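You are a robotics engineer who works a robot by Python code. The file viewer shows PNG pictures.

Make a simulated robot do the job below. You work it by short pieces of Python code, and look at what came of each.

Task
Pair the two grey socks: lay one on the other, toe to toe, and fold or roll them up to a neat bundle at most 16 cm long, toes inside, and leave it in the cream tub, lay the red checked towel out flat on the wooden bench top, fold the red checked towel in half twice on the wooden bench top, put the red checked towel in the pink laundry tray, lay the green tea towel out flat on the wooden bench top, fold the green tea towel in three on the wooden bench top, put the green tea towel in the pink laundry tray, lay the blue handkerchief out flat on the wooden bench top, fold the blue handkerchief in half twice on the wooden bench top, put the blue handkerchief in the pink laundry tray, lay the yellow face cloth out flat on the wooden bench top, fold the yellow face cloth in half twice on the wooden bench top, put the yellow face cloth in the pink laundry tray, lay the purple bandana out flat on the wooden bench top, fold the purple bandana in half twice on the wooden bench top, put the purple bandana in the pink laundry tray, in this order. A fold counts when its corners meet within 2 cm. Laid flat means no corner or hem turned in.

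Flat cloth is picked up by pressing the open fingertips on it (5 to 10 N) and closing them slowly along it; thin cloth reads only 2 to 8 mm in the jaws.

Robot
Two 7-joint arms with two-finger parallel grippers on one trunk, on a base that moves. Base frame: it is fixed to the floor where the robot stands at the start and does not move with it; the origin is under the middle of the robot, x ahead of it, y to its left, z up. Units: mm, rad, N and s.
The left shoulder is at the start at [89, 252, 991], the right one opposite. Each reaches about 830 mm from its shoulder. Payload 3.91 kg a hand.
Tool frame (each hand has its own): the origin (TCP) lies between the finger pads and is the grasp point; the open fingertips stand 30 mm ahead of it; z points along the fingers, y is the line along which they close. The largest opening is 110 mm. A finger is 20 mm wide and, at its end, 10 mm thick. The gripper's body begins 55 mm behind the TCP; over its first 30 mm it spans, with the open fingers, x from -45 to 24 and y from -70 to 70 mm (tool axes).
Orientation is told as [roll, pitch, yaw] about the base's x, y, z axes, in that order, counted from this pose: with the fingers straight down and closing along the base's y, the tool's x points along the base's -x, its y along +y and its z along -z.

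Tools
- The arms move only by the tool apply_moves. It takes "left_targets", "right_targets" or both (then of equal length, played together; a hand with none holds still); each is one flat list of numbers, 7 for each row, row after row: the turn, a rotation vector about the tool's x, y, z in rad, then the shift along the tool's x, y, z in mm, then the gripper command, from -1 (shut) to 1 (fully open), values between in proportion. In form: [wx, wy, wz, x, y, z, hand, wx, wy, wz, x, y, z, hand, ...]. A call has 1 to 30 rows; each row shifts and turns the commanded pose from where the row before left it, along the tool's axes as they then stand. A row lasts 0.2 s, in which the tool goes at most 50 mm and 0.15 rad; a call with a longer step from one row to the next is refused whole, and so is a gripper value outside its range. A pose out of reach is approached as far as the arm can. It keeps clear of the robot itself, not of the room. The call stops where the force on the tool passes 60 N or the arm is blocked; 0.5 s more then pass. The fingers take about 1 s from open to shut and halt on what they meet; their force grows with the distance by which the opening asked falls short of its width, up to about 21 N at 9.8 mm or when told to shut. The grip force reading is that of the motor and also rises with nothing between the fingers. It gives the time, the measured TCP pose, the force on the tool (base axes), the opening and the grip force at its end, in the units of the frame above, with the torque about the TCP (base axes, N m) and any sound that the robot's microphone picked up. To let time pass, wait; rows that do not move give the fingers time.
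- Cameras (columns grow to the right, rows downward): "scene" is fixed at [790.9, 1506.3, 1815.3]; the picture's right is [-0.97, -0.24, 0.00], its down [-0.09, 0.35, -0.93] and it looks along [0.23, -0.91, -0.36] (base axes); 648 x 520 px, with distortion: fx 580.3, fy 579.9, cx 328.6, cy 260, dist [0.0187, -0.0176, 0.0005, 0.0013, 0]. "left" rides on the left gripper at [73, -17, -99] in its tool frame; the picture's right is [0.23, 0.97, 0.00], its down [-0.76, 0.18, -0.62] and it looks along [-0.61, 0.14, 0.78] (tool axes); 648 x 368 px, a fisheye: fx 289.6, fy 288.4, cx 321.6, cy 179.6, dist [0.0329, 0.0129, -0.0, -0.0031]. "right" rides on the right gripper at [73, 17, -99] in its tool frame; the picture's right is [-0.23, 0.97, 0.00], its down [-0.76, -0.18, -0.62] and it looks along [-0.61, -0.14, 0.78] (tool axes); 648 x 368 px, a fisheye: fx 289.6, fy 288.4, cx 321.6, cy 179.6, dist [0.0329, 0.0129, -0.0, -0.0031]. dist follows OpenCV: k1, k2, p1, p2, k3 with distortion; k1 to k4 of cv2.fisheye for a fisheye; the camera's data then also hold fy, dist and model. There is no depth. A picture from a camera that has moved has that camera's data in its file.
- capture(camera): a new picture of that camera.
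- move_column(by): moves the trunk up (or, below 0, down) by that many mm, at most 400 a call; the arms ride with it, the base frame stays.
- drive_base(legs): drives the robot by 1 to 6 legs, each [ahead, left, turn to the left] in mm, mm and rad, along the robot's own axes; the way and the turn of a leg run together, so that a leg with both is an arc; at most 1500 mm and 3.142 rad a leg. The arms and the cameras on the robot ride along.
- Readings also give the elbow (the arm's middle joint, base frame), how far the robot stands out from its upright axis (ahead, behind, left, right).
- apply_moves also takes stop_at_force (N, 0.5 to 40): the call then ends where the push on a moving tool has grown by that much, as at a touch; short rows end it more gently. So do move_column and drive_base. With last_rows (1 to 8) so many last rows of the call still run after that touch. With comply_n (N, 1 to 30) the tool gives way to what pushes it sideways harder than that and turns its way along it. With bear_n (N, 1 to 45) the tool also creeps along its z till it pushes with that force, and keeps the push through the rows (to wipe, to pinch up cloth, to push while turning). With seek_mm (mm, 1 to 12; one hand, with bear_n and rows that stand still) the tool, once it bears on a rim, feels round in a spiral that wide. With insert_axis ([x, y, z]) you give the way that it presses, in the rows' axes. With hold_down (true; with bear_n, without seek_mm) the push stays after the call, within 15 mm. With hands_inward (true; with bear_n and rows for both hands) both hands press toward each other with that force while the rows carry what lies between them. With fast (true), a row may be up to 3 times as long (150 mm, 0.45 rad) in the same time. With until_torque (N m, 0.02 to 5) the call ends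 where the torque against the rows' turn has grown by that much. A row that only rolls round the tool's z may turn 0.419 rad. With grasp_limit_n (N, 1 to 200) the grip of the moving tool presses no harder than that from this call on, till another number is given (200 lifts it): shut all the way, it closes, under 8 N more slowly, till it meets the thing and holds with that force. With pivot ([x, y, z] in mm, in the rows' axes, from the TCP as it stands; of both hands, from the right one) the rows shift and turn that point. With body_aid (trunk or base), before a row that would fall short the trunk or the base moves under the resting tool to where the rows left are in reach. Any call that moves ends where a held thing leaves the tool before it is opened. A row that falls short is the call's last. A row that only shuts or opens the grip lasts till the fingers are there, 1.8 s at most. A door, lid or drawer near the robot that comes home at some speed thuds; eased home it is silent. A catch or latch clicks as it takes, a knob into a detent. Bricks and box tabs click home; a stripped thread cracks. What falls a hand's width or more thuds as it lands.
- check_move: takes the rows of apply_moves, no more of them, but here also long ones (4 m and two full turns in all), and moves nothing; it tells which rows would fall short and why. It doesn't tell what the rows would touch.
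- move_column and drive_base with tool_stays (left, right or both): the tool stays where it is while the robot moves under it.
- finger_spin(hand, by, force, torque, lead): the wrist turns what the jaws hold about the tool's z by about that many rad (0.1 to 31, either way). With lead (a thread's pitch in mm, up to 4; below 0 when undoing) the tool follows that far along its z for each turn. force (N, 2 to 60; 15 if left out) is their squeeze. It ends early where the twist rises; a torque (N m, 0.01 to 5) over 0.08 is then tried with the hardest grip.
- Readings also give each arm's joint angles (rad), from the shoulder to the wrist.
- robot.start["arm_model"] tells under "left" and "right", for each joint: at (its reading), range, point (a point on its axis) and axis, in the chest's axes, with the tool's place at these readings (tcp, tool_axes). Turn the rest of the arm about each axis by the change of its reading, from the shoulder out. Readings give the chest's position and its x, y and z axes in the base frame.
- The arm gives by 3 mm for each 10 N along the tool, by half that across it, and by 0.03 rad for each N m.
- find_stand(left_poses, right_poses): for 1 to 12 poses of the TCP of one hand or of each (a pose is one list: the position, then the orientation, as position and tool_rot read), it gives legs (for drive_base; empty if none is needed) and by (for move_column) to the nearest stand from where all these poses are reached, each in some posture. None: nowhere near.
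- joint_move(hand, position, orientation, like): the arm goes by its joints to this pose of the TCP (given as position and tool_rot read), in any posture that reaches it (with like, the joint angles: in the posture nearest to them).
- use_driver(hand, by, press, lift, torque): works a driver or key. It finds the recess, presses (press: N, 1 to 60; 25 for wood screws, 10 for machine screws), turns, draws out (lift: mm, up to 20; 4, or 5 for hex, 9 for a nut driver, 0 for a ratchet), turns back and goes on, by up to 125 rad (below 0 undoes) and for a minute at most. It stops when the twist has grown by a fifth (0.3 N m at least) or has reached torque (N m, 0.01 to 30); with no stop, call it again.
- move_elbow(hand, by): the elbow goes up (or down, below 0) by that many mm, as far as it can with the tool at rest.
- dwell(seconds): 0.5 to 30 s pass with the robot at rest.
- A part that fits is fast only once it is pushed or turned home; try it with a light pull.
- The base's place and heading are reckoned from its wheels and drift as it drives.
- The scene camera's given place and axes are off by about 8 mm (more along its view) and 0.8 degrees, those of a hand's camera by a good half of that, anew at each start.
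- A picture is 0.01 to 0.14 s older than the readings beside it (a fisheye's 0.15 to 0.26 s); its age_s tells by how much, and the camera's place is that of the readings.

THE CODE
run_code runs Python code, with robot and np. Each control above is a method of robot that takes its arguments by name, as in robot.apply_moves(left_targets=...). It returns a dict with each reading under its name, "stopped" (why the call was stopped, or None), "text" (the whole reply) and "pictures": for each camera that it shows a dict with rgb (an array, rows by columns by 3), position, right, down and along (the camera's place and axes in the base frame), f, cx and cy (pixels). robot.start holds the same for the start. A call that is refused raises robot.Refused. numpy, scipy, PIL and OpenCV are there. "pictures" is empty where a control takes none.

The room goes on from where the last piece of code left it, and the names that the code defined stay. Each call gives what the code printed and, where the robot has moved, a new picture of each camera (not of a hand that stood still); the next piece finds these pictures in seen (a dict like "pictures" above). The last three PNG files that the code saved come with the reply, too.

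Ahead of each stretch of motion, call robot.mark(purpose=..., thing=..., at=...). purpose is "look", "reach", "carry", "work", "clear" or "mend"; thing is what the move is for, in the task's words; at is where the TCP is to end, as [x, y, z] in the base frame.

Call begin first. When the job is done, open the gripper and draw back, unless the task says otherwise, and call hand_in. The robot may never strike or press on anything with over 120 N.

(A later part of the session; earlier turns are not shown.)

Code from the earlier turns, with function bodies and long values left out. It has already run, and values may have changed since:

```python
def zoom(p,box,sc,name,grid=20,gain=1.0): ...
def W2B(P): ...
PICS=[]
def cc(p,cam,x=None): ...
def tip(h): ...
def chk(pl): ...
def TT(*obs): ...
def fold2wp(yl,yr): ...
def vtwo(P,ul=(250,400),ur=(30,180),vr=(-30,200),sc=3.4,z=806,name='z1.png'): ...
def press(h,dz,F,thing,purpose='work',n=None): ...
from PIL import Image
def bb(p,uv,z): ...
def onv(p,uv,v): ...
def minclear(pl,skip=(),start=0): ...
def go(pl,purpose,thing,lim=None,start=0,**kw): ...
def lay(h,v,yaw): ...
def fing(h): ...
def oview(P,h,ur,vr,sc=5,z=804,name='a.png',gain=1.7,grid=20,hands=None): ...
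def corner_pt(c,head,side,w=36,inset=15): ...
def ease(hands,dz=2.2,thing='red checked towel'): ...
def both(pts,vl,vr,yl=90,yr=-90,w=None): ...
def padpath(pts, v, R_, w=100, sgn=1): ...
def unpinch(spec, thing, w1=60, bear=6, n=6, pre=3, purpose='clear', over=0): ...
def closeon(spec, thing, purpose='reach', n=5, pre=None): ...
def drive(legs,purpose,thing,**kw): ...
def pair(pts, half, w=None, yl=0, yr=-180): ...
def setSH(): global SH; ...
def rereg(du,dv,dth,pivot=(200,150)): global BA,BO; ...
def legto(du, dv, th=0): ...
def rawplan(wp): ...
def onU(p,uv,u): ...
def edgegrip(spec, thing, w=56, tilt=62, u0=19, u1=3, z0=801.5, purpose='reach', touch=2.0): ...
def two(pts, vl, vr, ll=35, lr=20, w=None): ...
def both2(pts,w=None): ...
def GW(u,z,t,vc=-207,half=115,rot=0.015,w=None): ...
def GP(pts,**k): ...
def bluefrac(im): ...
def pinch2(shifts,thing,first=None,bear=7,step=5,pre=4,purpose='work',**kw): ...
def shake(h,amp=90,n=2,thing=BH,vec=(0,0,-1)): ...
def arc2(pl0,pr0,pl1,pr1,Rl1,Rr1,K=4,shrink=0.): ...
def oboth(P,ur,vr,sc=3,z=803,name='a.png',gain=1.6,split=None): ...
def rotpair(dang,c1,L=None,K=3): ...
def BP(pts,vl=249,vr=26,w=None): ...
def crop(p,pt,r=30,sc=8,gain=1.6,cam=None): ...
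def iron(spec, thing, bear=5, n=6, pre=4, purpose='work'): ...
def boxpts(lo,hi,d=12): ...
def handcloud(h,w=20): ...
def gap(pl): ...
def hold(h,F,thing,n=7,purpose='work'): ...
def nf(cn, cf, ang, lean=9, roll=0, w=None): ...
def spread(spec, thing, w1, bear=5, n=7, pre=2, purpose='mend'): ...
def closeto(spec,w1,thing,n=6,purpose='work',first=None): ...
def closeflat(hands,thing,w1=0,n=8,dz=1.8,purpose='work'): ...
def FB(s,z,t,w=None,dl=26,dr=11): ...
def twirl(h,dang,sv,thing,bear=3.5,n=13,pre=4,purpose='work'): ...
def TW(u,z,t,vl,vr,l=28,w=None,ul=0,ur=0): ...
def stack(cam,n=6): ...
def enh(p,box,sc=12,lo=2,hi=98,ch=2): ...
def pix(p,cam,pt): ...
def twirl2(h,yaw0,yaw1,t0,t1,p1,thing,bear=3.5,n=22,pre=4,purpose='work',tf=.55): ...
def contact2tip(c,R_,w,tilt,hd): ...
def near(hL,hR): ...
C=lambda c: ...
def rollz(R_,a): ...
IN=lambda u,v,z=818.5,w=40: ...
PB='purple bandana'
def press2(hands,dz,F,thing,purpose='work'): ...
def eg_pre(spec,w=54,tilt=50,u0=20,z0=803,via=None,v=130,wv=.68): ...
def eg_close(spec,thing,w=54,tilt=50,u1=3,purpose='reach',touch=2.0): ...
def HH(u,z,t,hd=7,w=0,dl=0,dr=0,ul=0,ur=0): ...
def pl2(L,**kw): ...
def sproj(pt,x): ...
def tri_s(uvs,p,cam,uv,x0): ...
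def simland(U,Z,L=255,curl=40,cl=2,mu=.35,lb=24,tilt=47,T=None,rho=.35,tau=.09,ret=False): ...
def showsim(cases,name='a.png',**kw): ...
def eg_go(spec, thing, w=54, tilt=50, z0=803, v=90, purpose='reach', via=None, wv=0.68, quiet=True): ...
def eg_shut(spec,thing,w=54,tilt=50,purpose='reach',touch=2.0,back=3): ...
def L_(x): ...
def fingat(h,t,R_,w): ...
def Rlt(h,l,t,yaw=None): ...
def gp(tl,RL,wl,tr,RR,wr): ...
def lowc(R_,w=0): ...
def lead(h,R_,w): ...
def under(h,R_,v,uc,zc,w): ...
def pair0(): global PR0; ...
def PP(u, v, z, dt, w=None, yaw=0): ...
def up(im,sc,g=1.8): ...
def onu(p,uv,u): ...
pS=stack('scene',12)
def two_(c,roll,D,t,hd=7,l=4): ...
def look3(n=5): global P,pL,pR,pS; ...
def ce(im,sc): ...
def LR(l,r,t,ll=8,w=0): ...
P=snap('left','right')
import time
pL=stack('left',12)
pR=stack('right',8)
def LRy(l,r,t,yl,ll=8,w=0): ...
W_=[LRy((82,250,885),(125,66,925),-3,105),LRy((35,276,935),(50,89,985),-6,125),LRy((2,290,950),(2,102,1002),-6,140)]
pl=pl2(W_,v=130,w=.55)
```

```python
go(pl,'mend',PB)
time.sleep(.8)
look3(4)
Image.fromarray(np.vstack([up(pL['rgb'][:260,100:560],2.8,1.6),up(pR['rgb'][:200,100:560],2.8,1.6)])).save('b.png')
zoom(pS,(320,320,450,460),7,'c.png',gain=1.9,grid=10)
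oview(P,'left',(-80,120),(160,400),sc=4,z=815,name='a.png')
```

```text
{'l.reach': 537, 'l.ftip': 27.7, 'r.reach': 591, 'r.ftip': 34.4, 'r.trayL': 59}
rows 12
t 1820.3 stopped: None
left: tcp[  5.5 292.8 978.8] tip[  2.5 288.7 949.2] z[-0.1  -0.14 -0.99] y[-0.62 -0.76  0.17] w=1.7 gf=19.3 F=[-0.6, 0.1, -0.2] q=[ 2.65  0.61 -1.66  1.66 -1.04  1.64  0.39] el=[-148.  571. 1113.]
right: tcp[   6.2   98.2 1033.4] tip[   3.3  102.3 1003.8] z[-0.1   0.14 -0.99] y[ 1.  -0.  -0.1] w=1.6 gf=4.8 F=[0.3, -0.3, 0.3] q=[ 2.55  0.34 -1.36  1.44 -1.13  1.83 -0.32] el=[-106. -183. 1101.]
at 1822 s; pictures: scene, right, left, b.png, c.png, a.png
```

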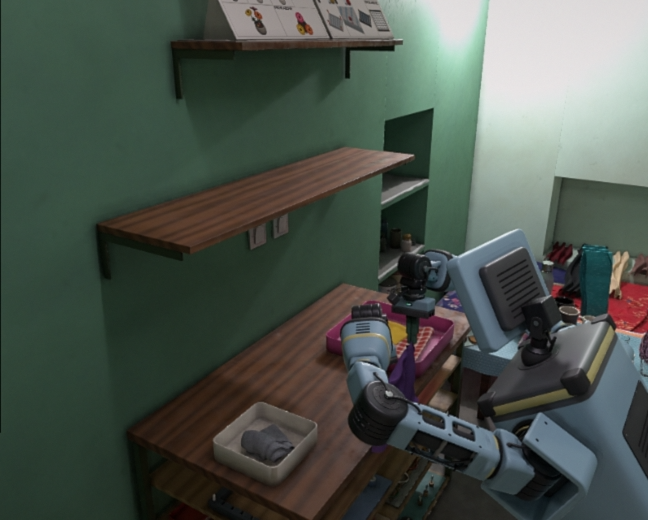

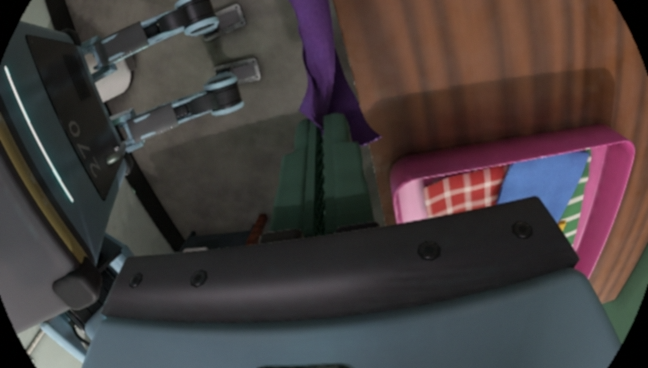

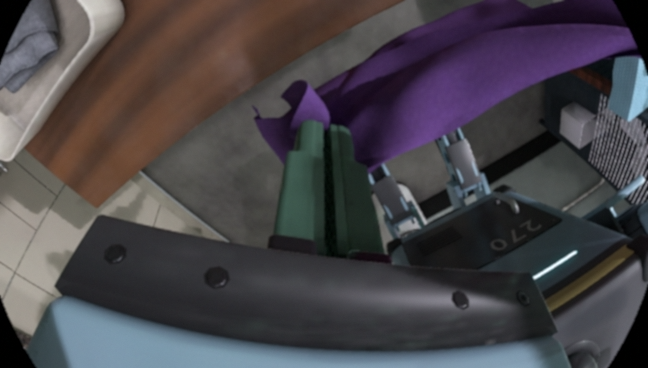

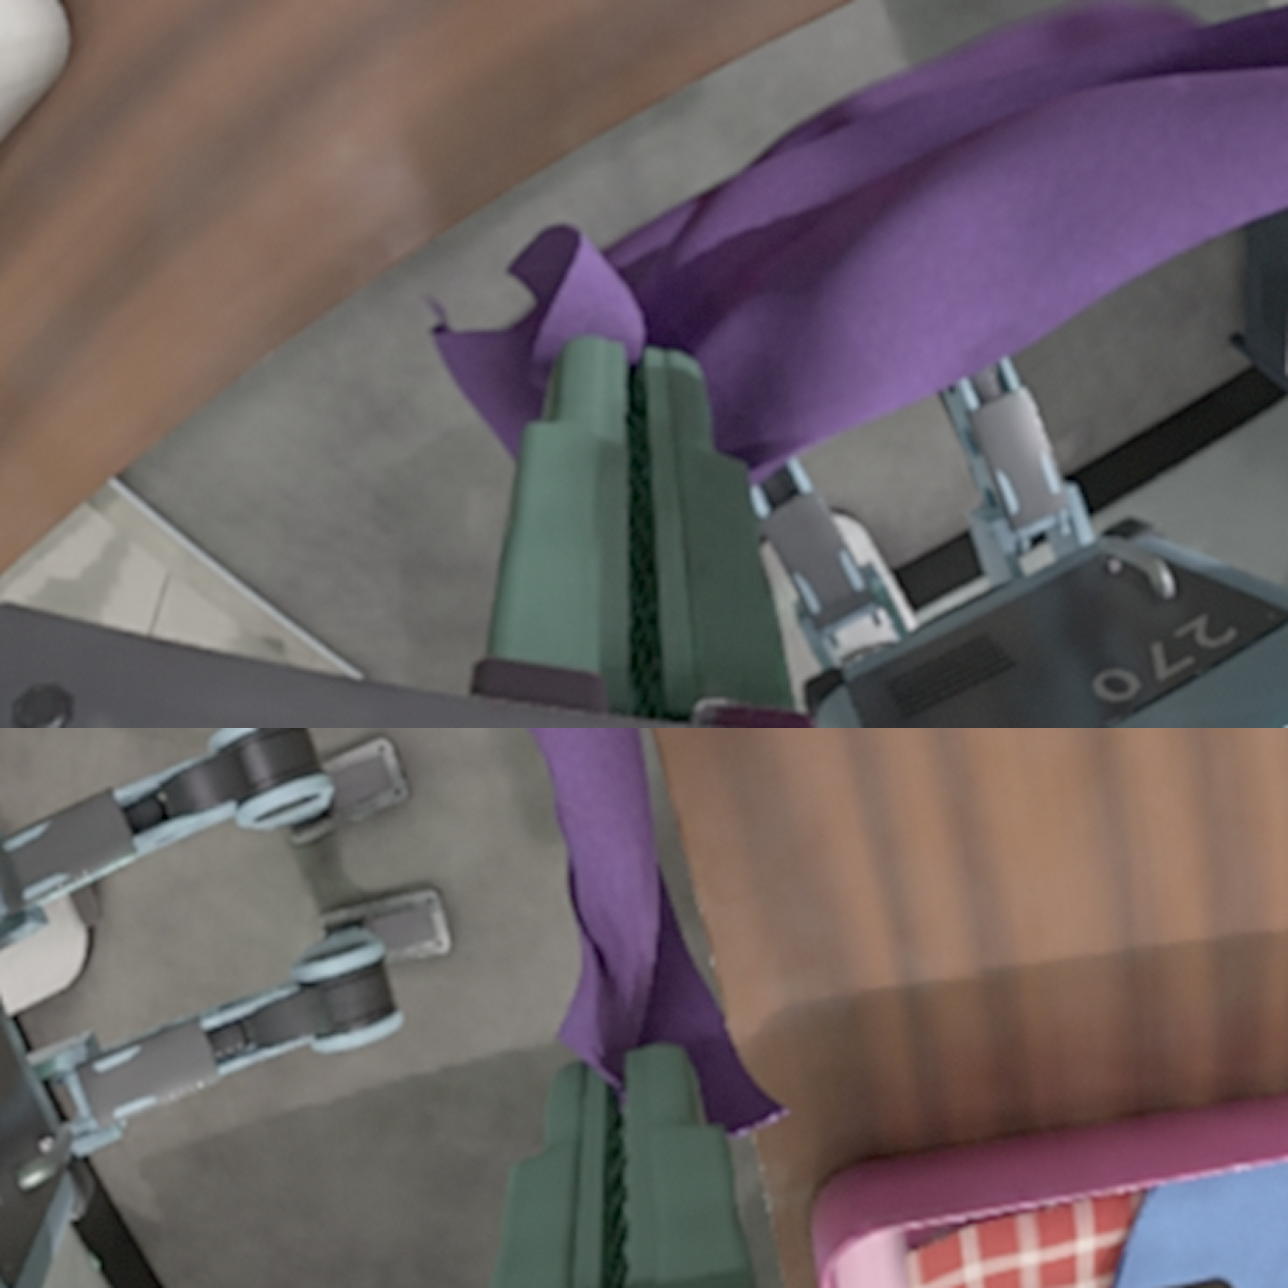

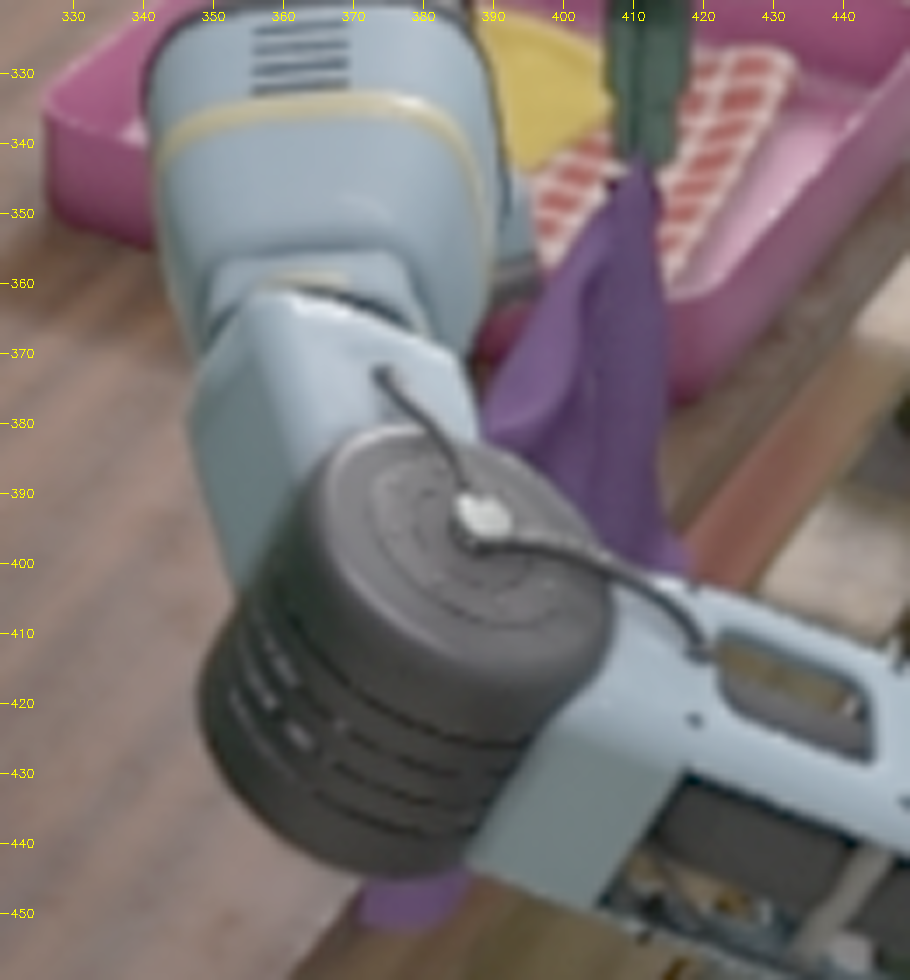

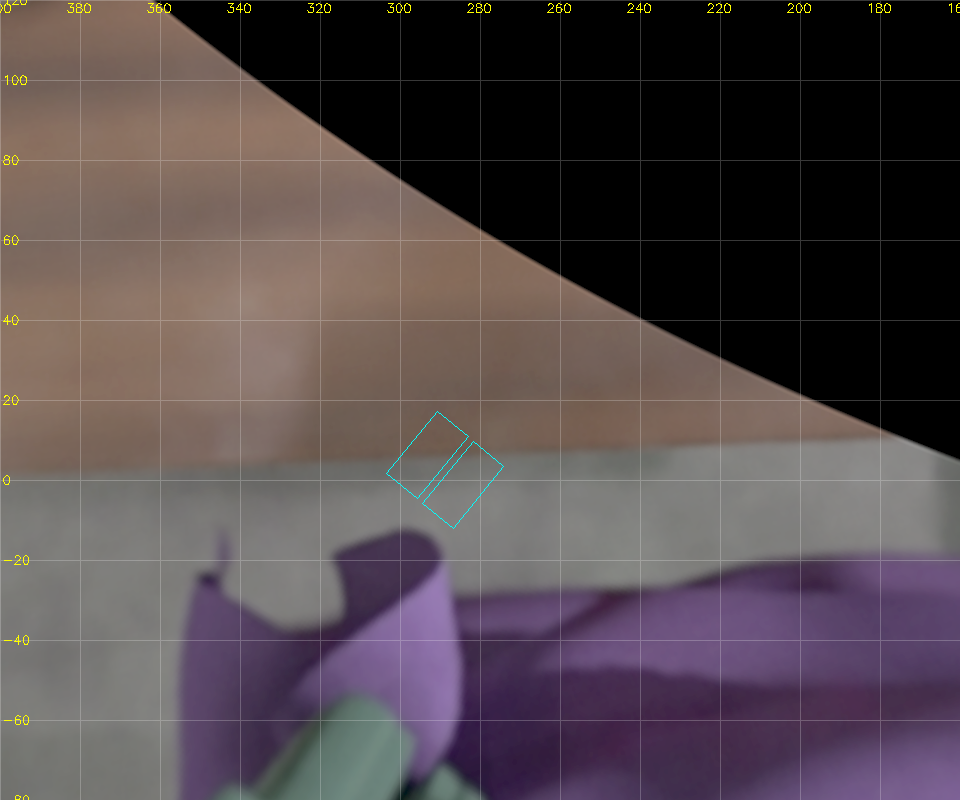

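```python
cL=cc(pL,'left');cS=cc(pS,'scene');print(W2B(cL['position']).round())
off=np.array([411.3,343])-pix(pS,'scene',tip('right'));print(off)
for uv in[(253,106),(255,118)]: print(uv,[L_(bb(cL,uv,z)) for z in(880,850,830,815,800)])
for uv in[(371.5,451),(378,452.5),(386,446)]: print(uv,[onv(cS,np.array(uv)-off,v) for v in(325,340,355)])
print(TT((pL,'left',(253,106)),(pS,'scene',np.array((371.5,451))-off)))
# where the scene camera shows the bench's front edge
for uv in[(362,459),(422,392)]: print(L_(bb(cS,np.array(uv)-off,801)))
```

```text
[  82.  273. 1068.]
[ 5.28967678 -8.04754058]
(253, 106) [[11, 326, 880], [0, 334, 850], [-7, 340, 830], [-13, 344, 815], [-19, 348, 800]]
(255, 118) [[2, 330, 880], [-10, 339, 850], [-19, 345, 830], [-25, 350, 815], [-31, 354, 800]]
(371.5, 451) [array([ 20., 325., 801.]), array([ 14., 340., 815.]), array([  8., 355., 829.])]
(378, 452.5) [array([  2., 325., 803.]), array([ -3., 340., 817.]), array([ -9., 355., 831.])]
(386, 446) [array([-18., 325., 831.]), array([-24., 340., 845.]), array([-29., 355., 858.])]
(array([  1., 346., 827.]), [10.5, 10.5])
[30, 362, 801]
[-12, 23, 801]
at 1822 s; pictures: none, as the robot has not moved
```

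```python
W_=[LRy((36,292,940),(28,108,1003),-6,140),LRy((42,284,920),(32,104,997),-6,142),LRy((44,252,914),(28,73,992),-6,144),LRy((44,222,910),(18,44,986),-6,145)]
pl=pl2(W_,v=70,w=.55)
print(np.linalg.norm(pl['path']['left'][0]-pl['path']['right'][0],axis=1).round(),gap(pl))
go(pl,'mend',PB)
look3(4)
Image.fromarray(np.vstack([up(pL['rgb'][:260,100:560],2.8,1.6),up(pR['rgb'][:200,100:560],2.8,1.6)])).save('b.png')
zoom(pS,(320,320,450,460),7,'c.png',gain=1.9,grid=10)
oview(P,'left',(-80,120),(120,360),sc=4,z=803,name='a.png')
```

```text
[194. 194. 194. 195. 196. 195. 196. 196. 196. 195. 195.] [48, 48, 48, 50, 54, 55, 57, 59, 60, 62, 62]
{'l.reach': 513, 'r.reach': 539}
rows 11
t 1824.6 stopped: None
left: tcp[ 47.1 226.9 940.6] tip[ 44.  222.7 911.1] z[-0.1  -0.14 -0.98] y[-0.56 -0.81  0.18] w=1.7 gf=19.8 F=[-0.5, -0.3, -0.2] q=[ 2.57  0.39 -1.69  1.45 -1.08  1.56  0.44] el=[-108.  503. 1100.]
right: tcp[  20.8   40.2 1012.1] tip[ 17.7  44.4 982.6] z[-0.1   0.14 -0.98] y[ 0.99  0.   -0.11] w=1.6 gf=4.8 F=[0.4, -0.3, -0.7] q=[ 2.51  0.48 -1.38  1.5  -1.14  1.84 -0.43] el=[-116. -226. 1089.]
at 1825 s; pictures: scene, right, left, b.png, c.png, a.png
```

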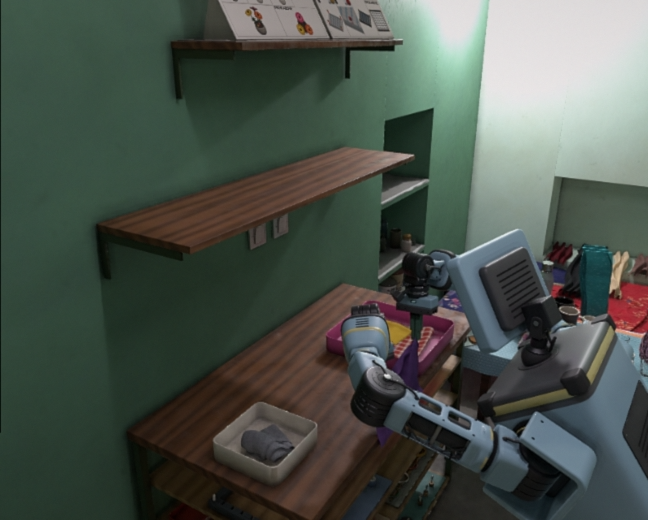

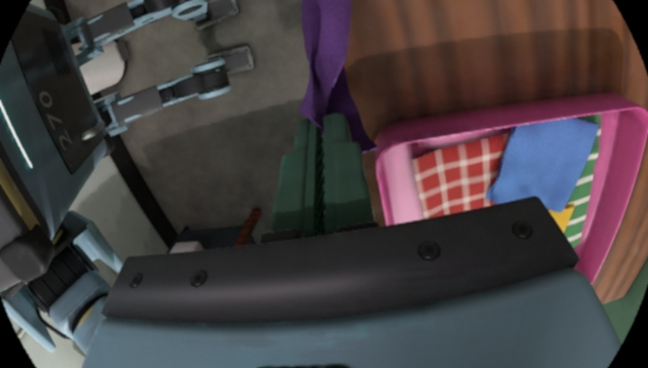

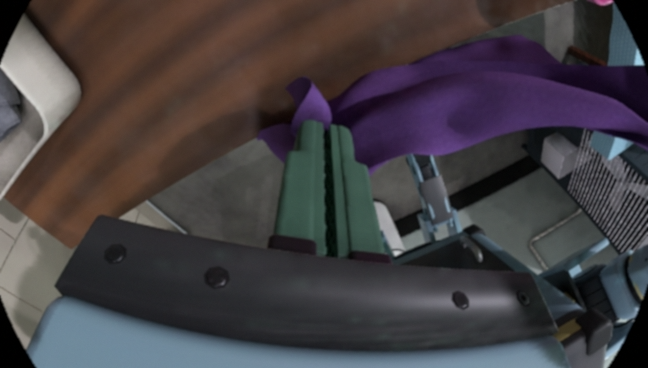

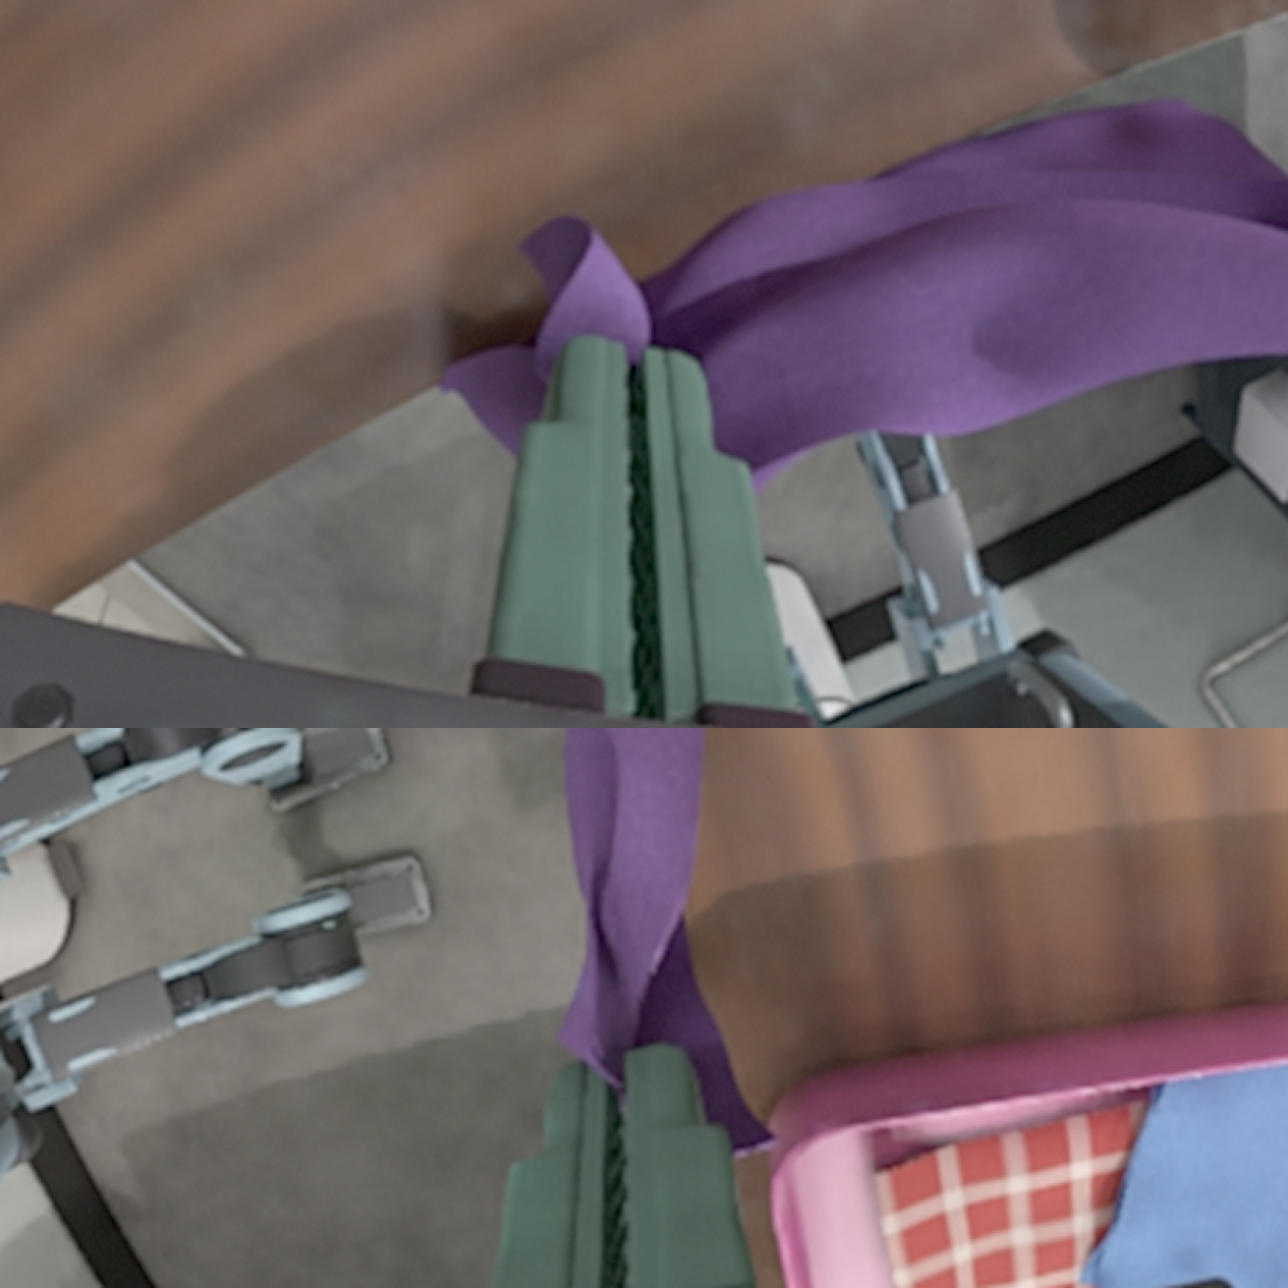

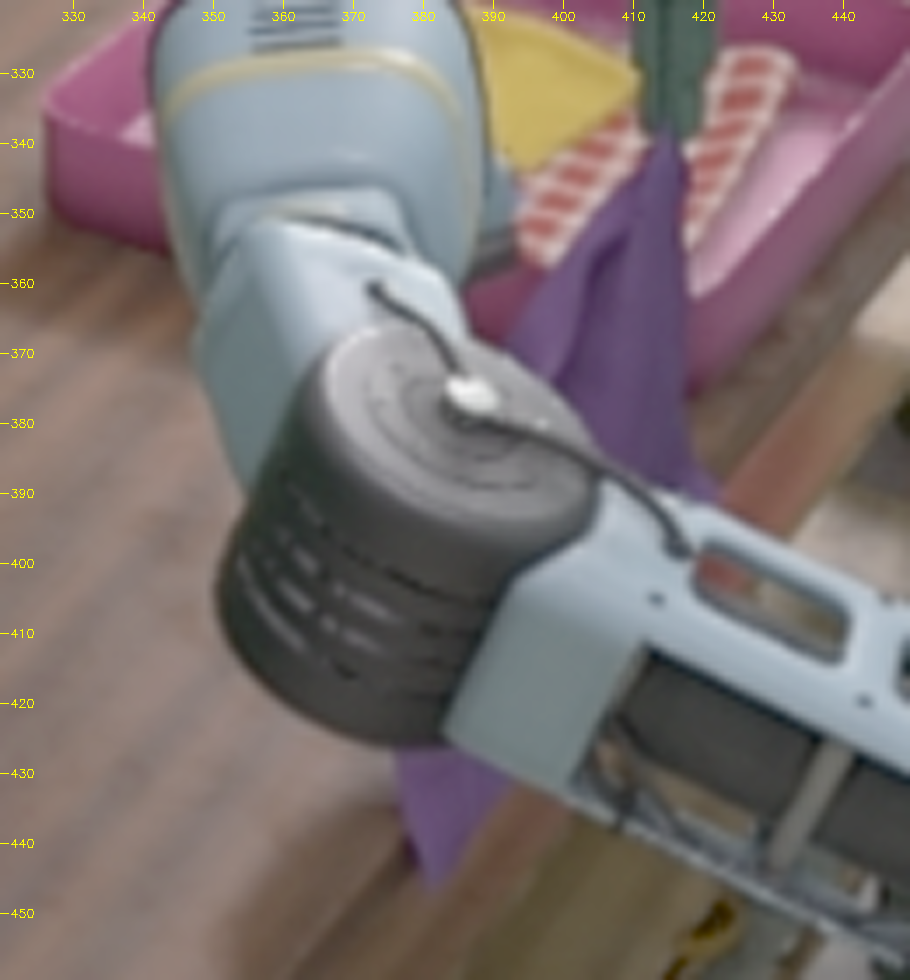

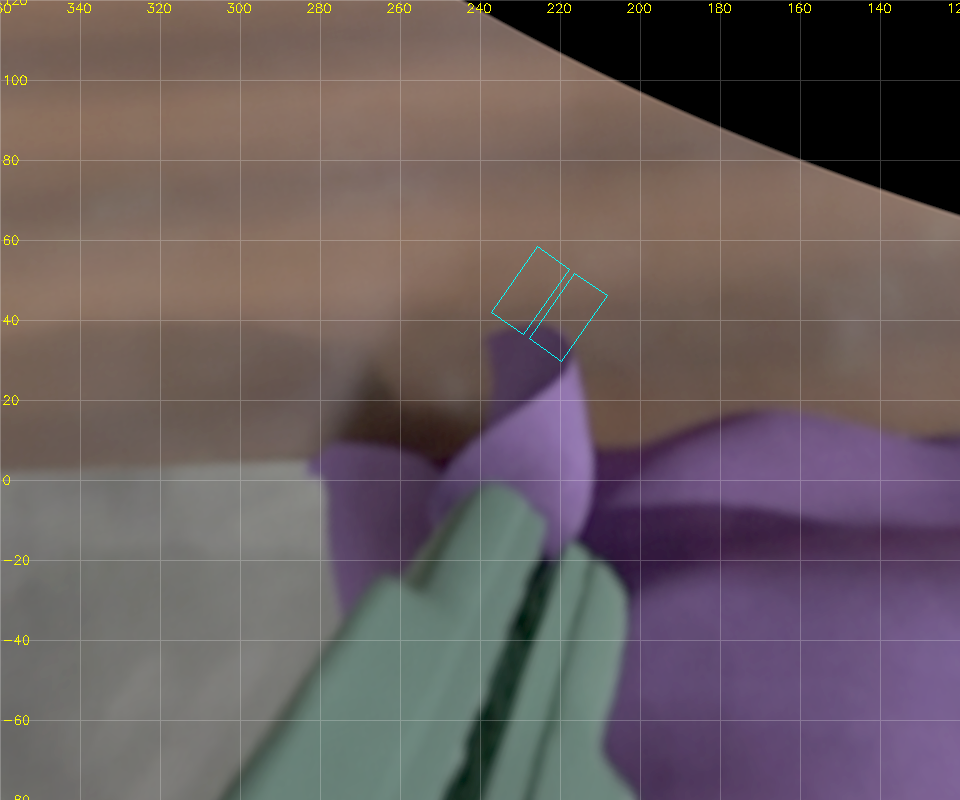

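```python
W_=[LRy((54,208,902),(30,29,973),-5,145),LRy((72,198,886),(70,16,952),-4,145)]
pl=pl2(W_,v=70,w=.55)
print(np.linalg.norm(pl['path']['left'][0]-pl['path']['right'][0],axis=1).round(),gap(pl))
go(pl,'mend',PB)
look3(4)
Image.fromarray(np.vstack([up(pL['rgb'][:260,100:560],2.8,1.6),up(pR['rgb'][:200,100:560],2.8,1.6)])).save('b.png')
zoom(pS,(320,320,450,460),7,'c.png',gain=1.9,grid=10)
oview(P,'left',(-80,120),(120,360),sc=4,z=803,name='a.png')
```

```text
[194. 194. 194. 194. 194. 194. 194.] [60, 60, 59, 57, 55, 54, 53]
{'l.reach': 534, 'r.reach': 526}
rows 7
t 1826.9 stopped: None
left: tcp[ 74.6 201.3 914.3] tip[ 72.4 197.  884.7] z[-0.07 -0.14 -0.99] y[-0.56 -0.81  0.16] w=1.7 gf=19.6 F=[-0.3, 0.7, 0.0] q=[ 2.51  0.3  -1.71  1.33 -1.13  1.52  0.41] el=[ -99.  474. 1085.]
right: tcp[ 73.2  13.1 983.8] tip[ 71.1  17.3 954.2] z[-0.07  0.14 -0.99] y[ 1.    0.   -0.07] w=1.6 gf=4.4 F=[-0.7, -0.6, 0.3] q=[ 2.45  0.49 -1.41  1.36 -1.26  1.82 -0.6 ] el=[-111. -228. 1069.]
at 1827 s; pictures: scene, right, left, b.png, c.png, a.png
```

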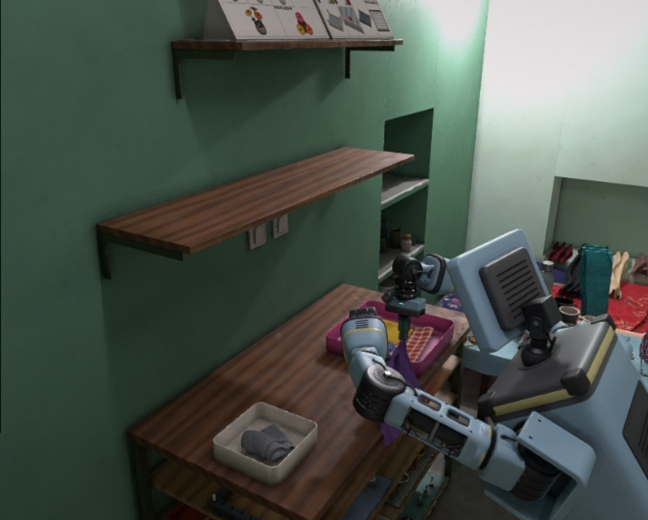

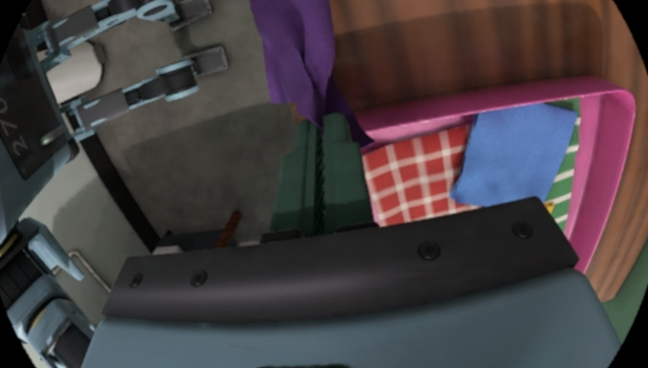

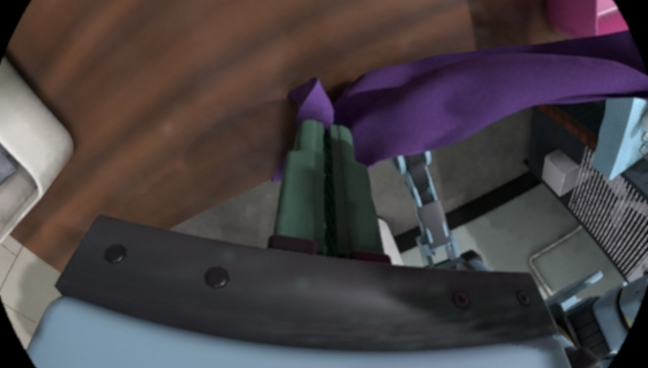

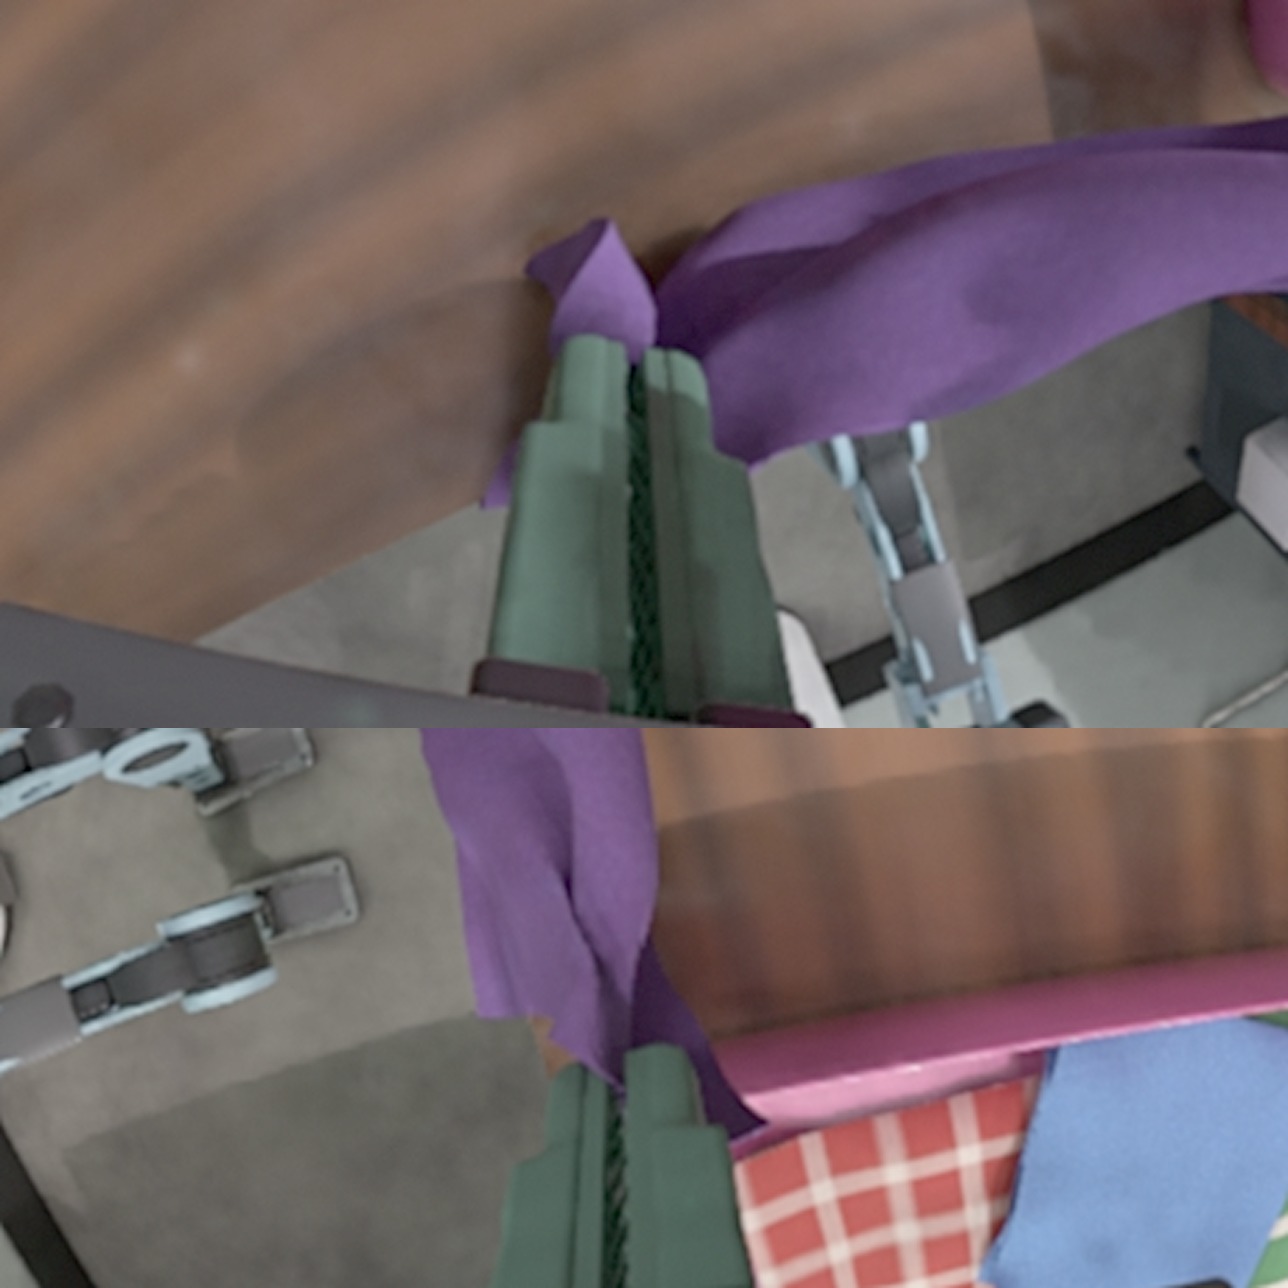

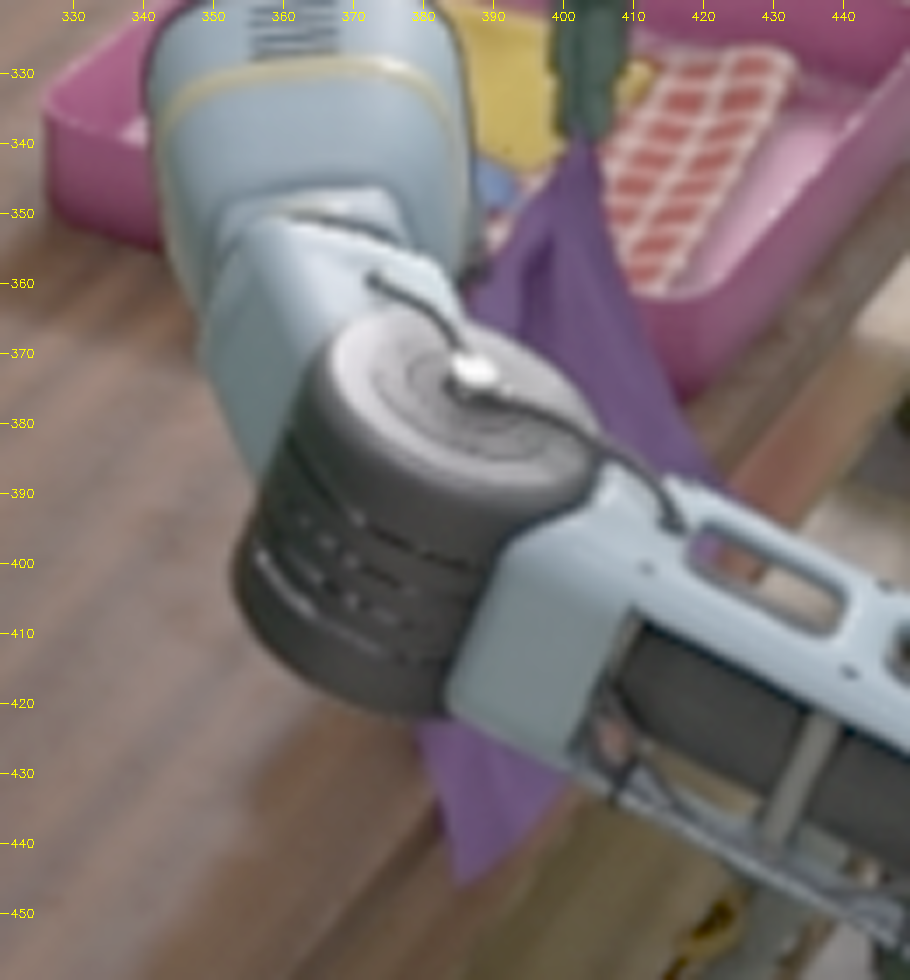

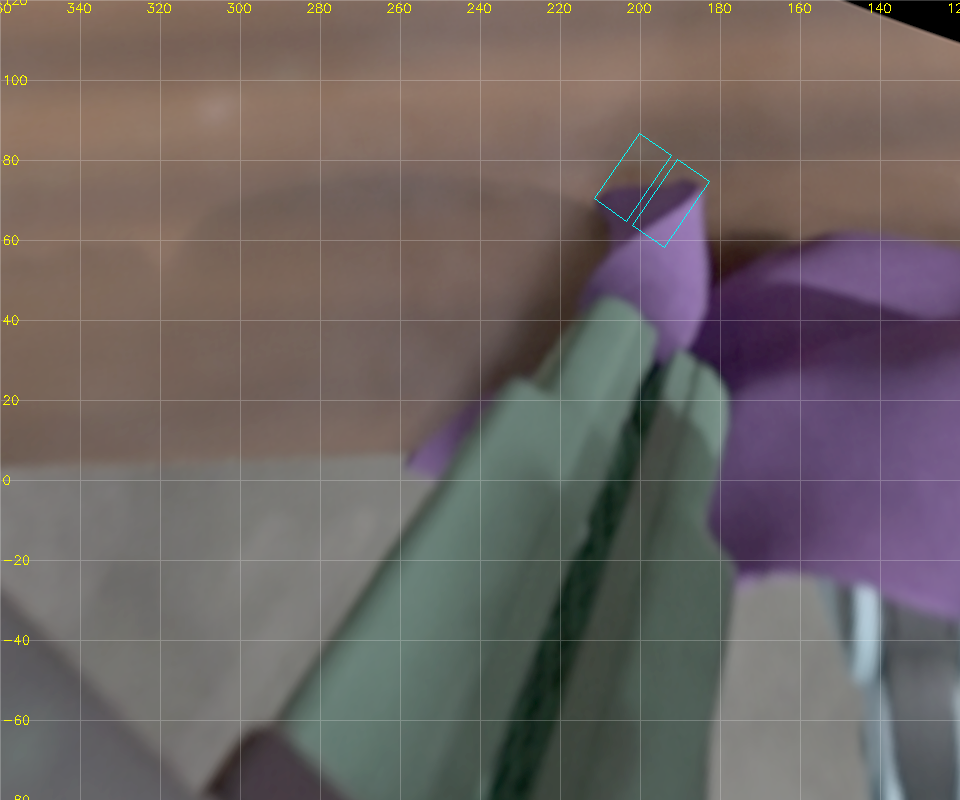

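```python
W_=[LRy((100,196,856),(138,16,900),-2,140),LRy((124,197,824),(190,16,828),0,130)]
pl=pl2(W_,v=110,w=.55)
print(np.linalg.norm(pl['path']['left'][0]-pl['path']['right'][0],axis=1).round(),gap(pl))
go(pl,'work',PB)
look3(4)
oboth(P,(-60,260),(-40,320),sc=3,z=803,name='a.png')
Image.fromarray(np.vstack([up(pL['rgb'][:300],2,1.6),up(pR['rgb'][:260],2,1.6)])).save('b.png')
zoom(pS,(320,340,450,470),7,'c.png',gain=1.9,grid=10)
```

```text
[192. 191. 190. 189. 189. 189. 190. 191. 192. 193.] [52, 50, 46, 44, 42, 38, 34, 31, 29, 28]
{'l.reach': 559, 'l.ftip': 21.0, 'r.reach': 600, 'r.ftip': 25.6, 'r.trayL': 31}
rows 10
t 1829.6 stopped: None
left: tcp[123.3 201.6 855.9] tip[123.3 197.5 826.2] z[ 0.   -0.14 -0.99] y[-0.76 -0.64  0.09] w=1.7 gf=19.3 F=[0.5, -0.2, -0.8] q=[ 2.4   0.24 -1.74  1.18 -1.27  1.42  0.05] el=[ -87.  456. 1047.]
right: tcp[188.7  11.2 857.5] tip[188.5  15.3 827.8] z[-0.    0.14 -0.99] y[ 1.  0. -0.] w=1.6 gf=5.0 F=[-0.4, 0.7, -0.5] q=[ 2.27  0.27 -1.49  0.86 -1.47  1.61 -0.98] el=[ -81. -160. 1014.]
at 1830 s; pictures: scene, right, left, a.png, b.png, c.png
```

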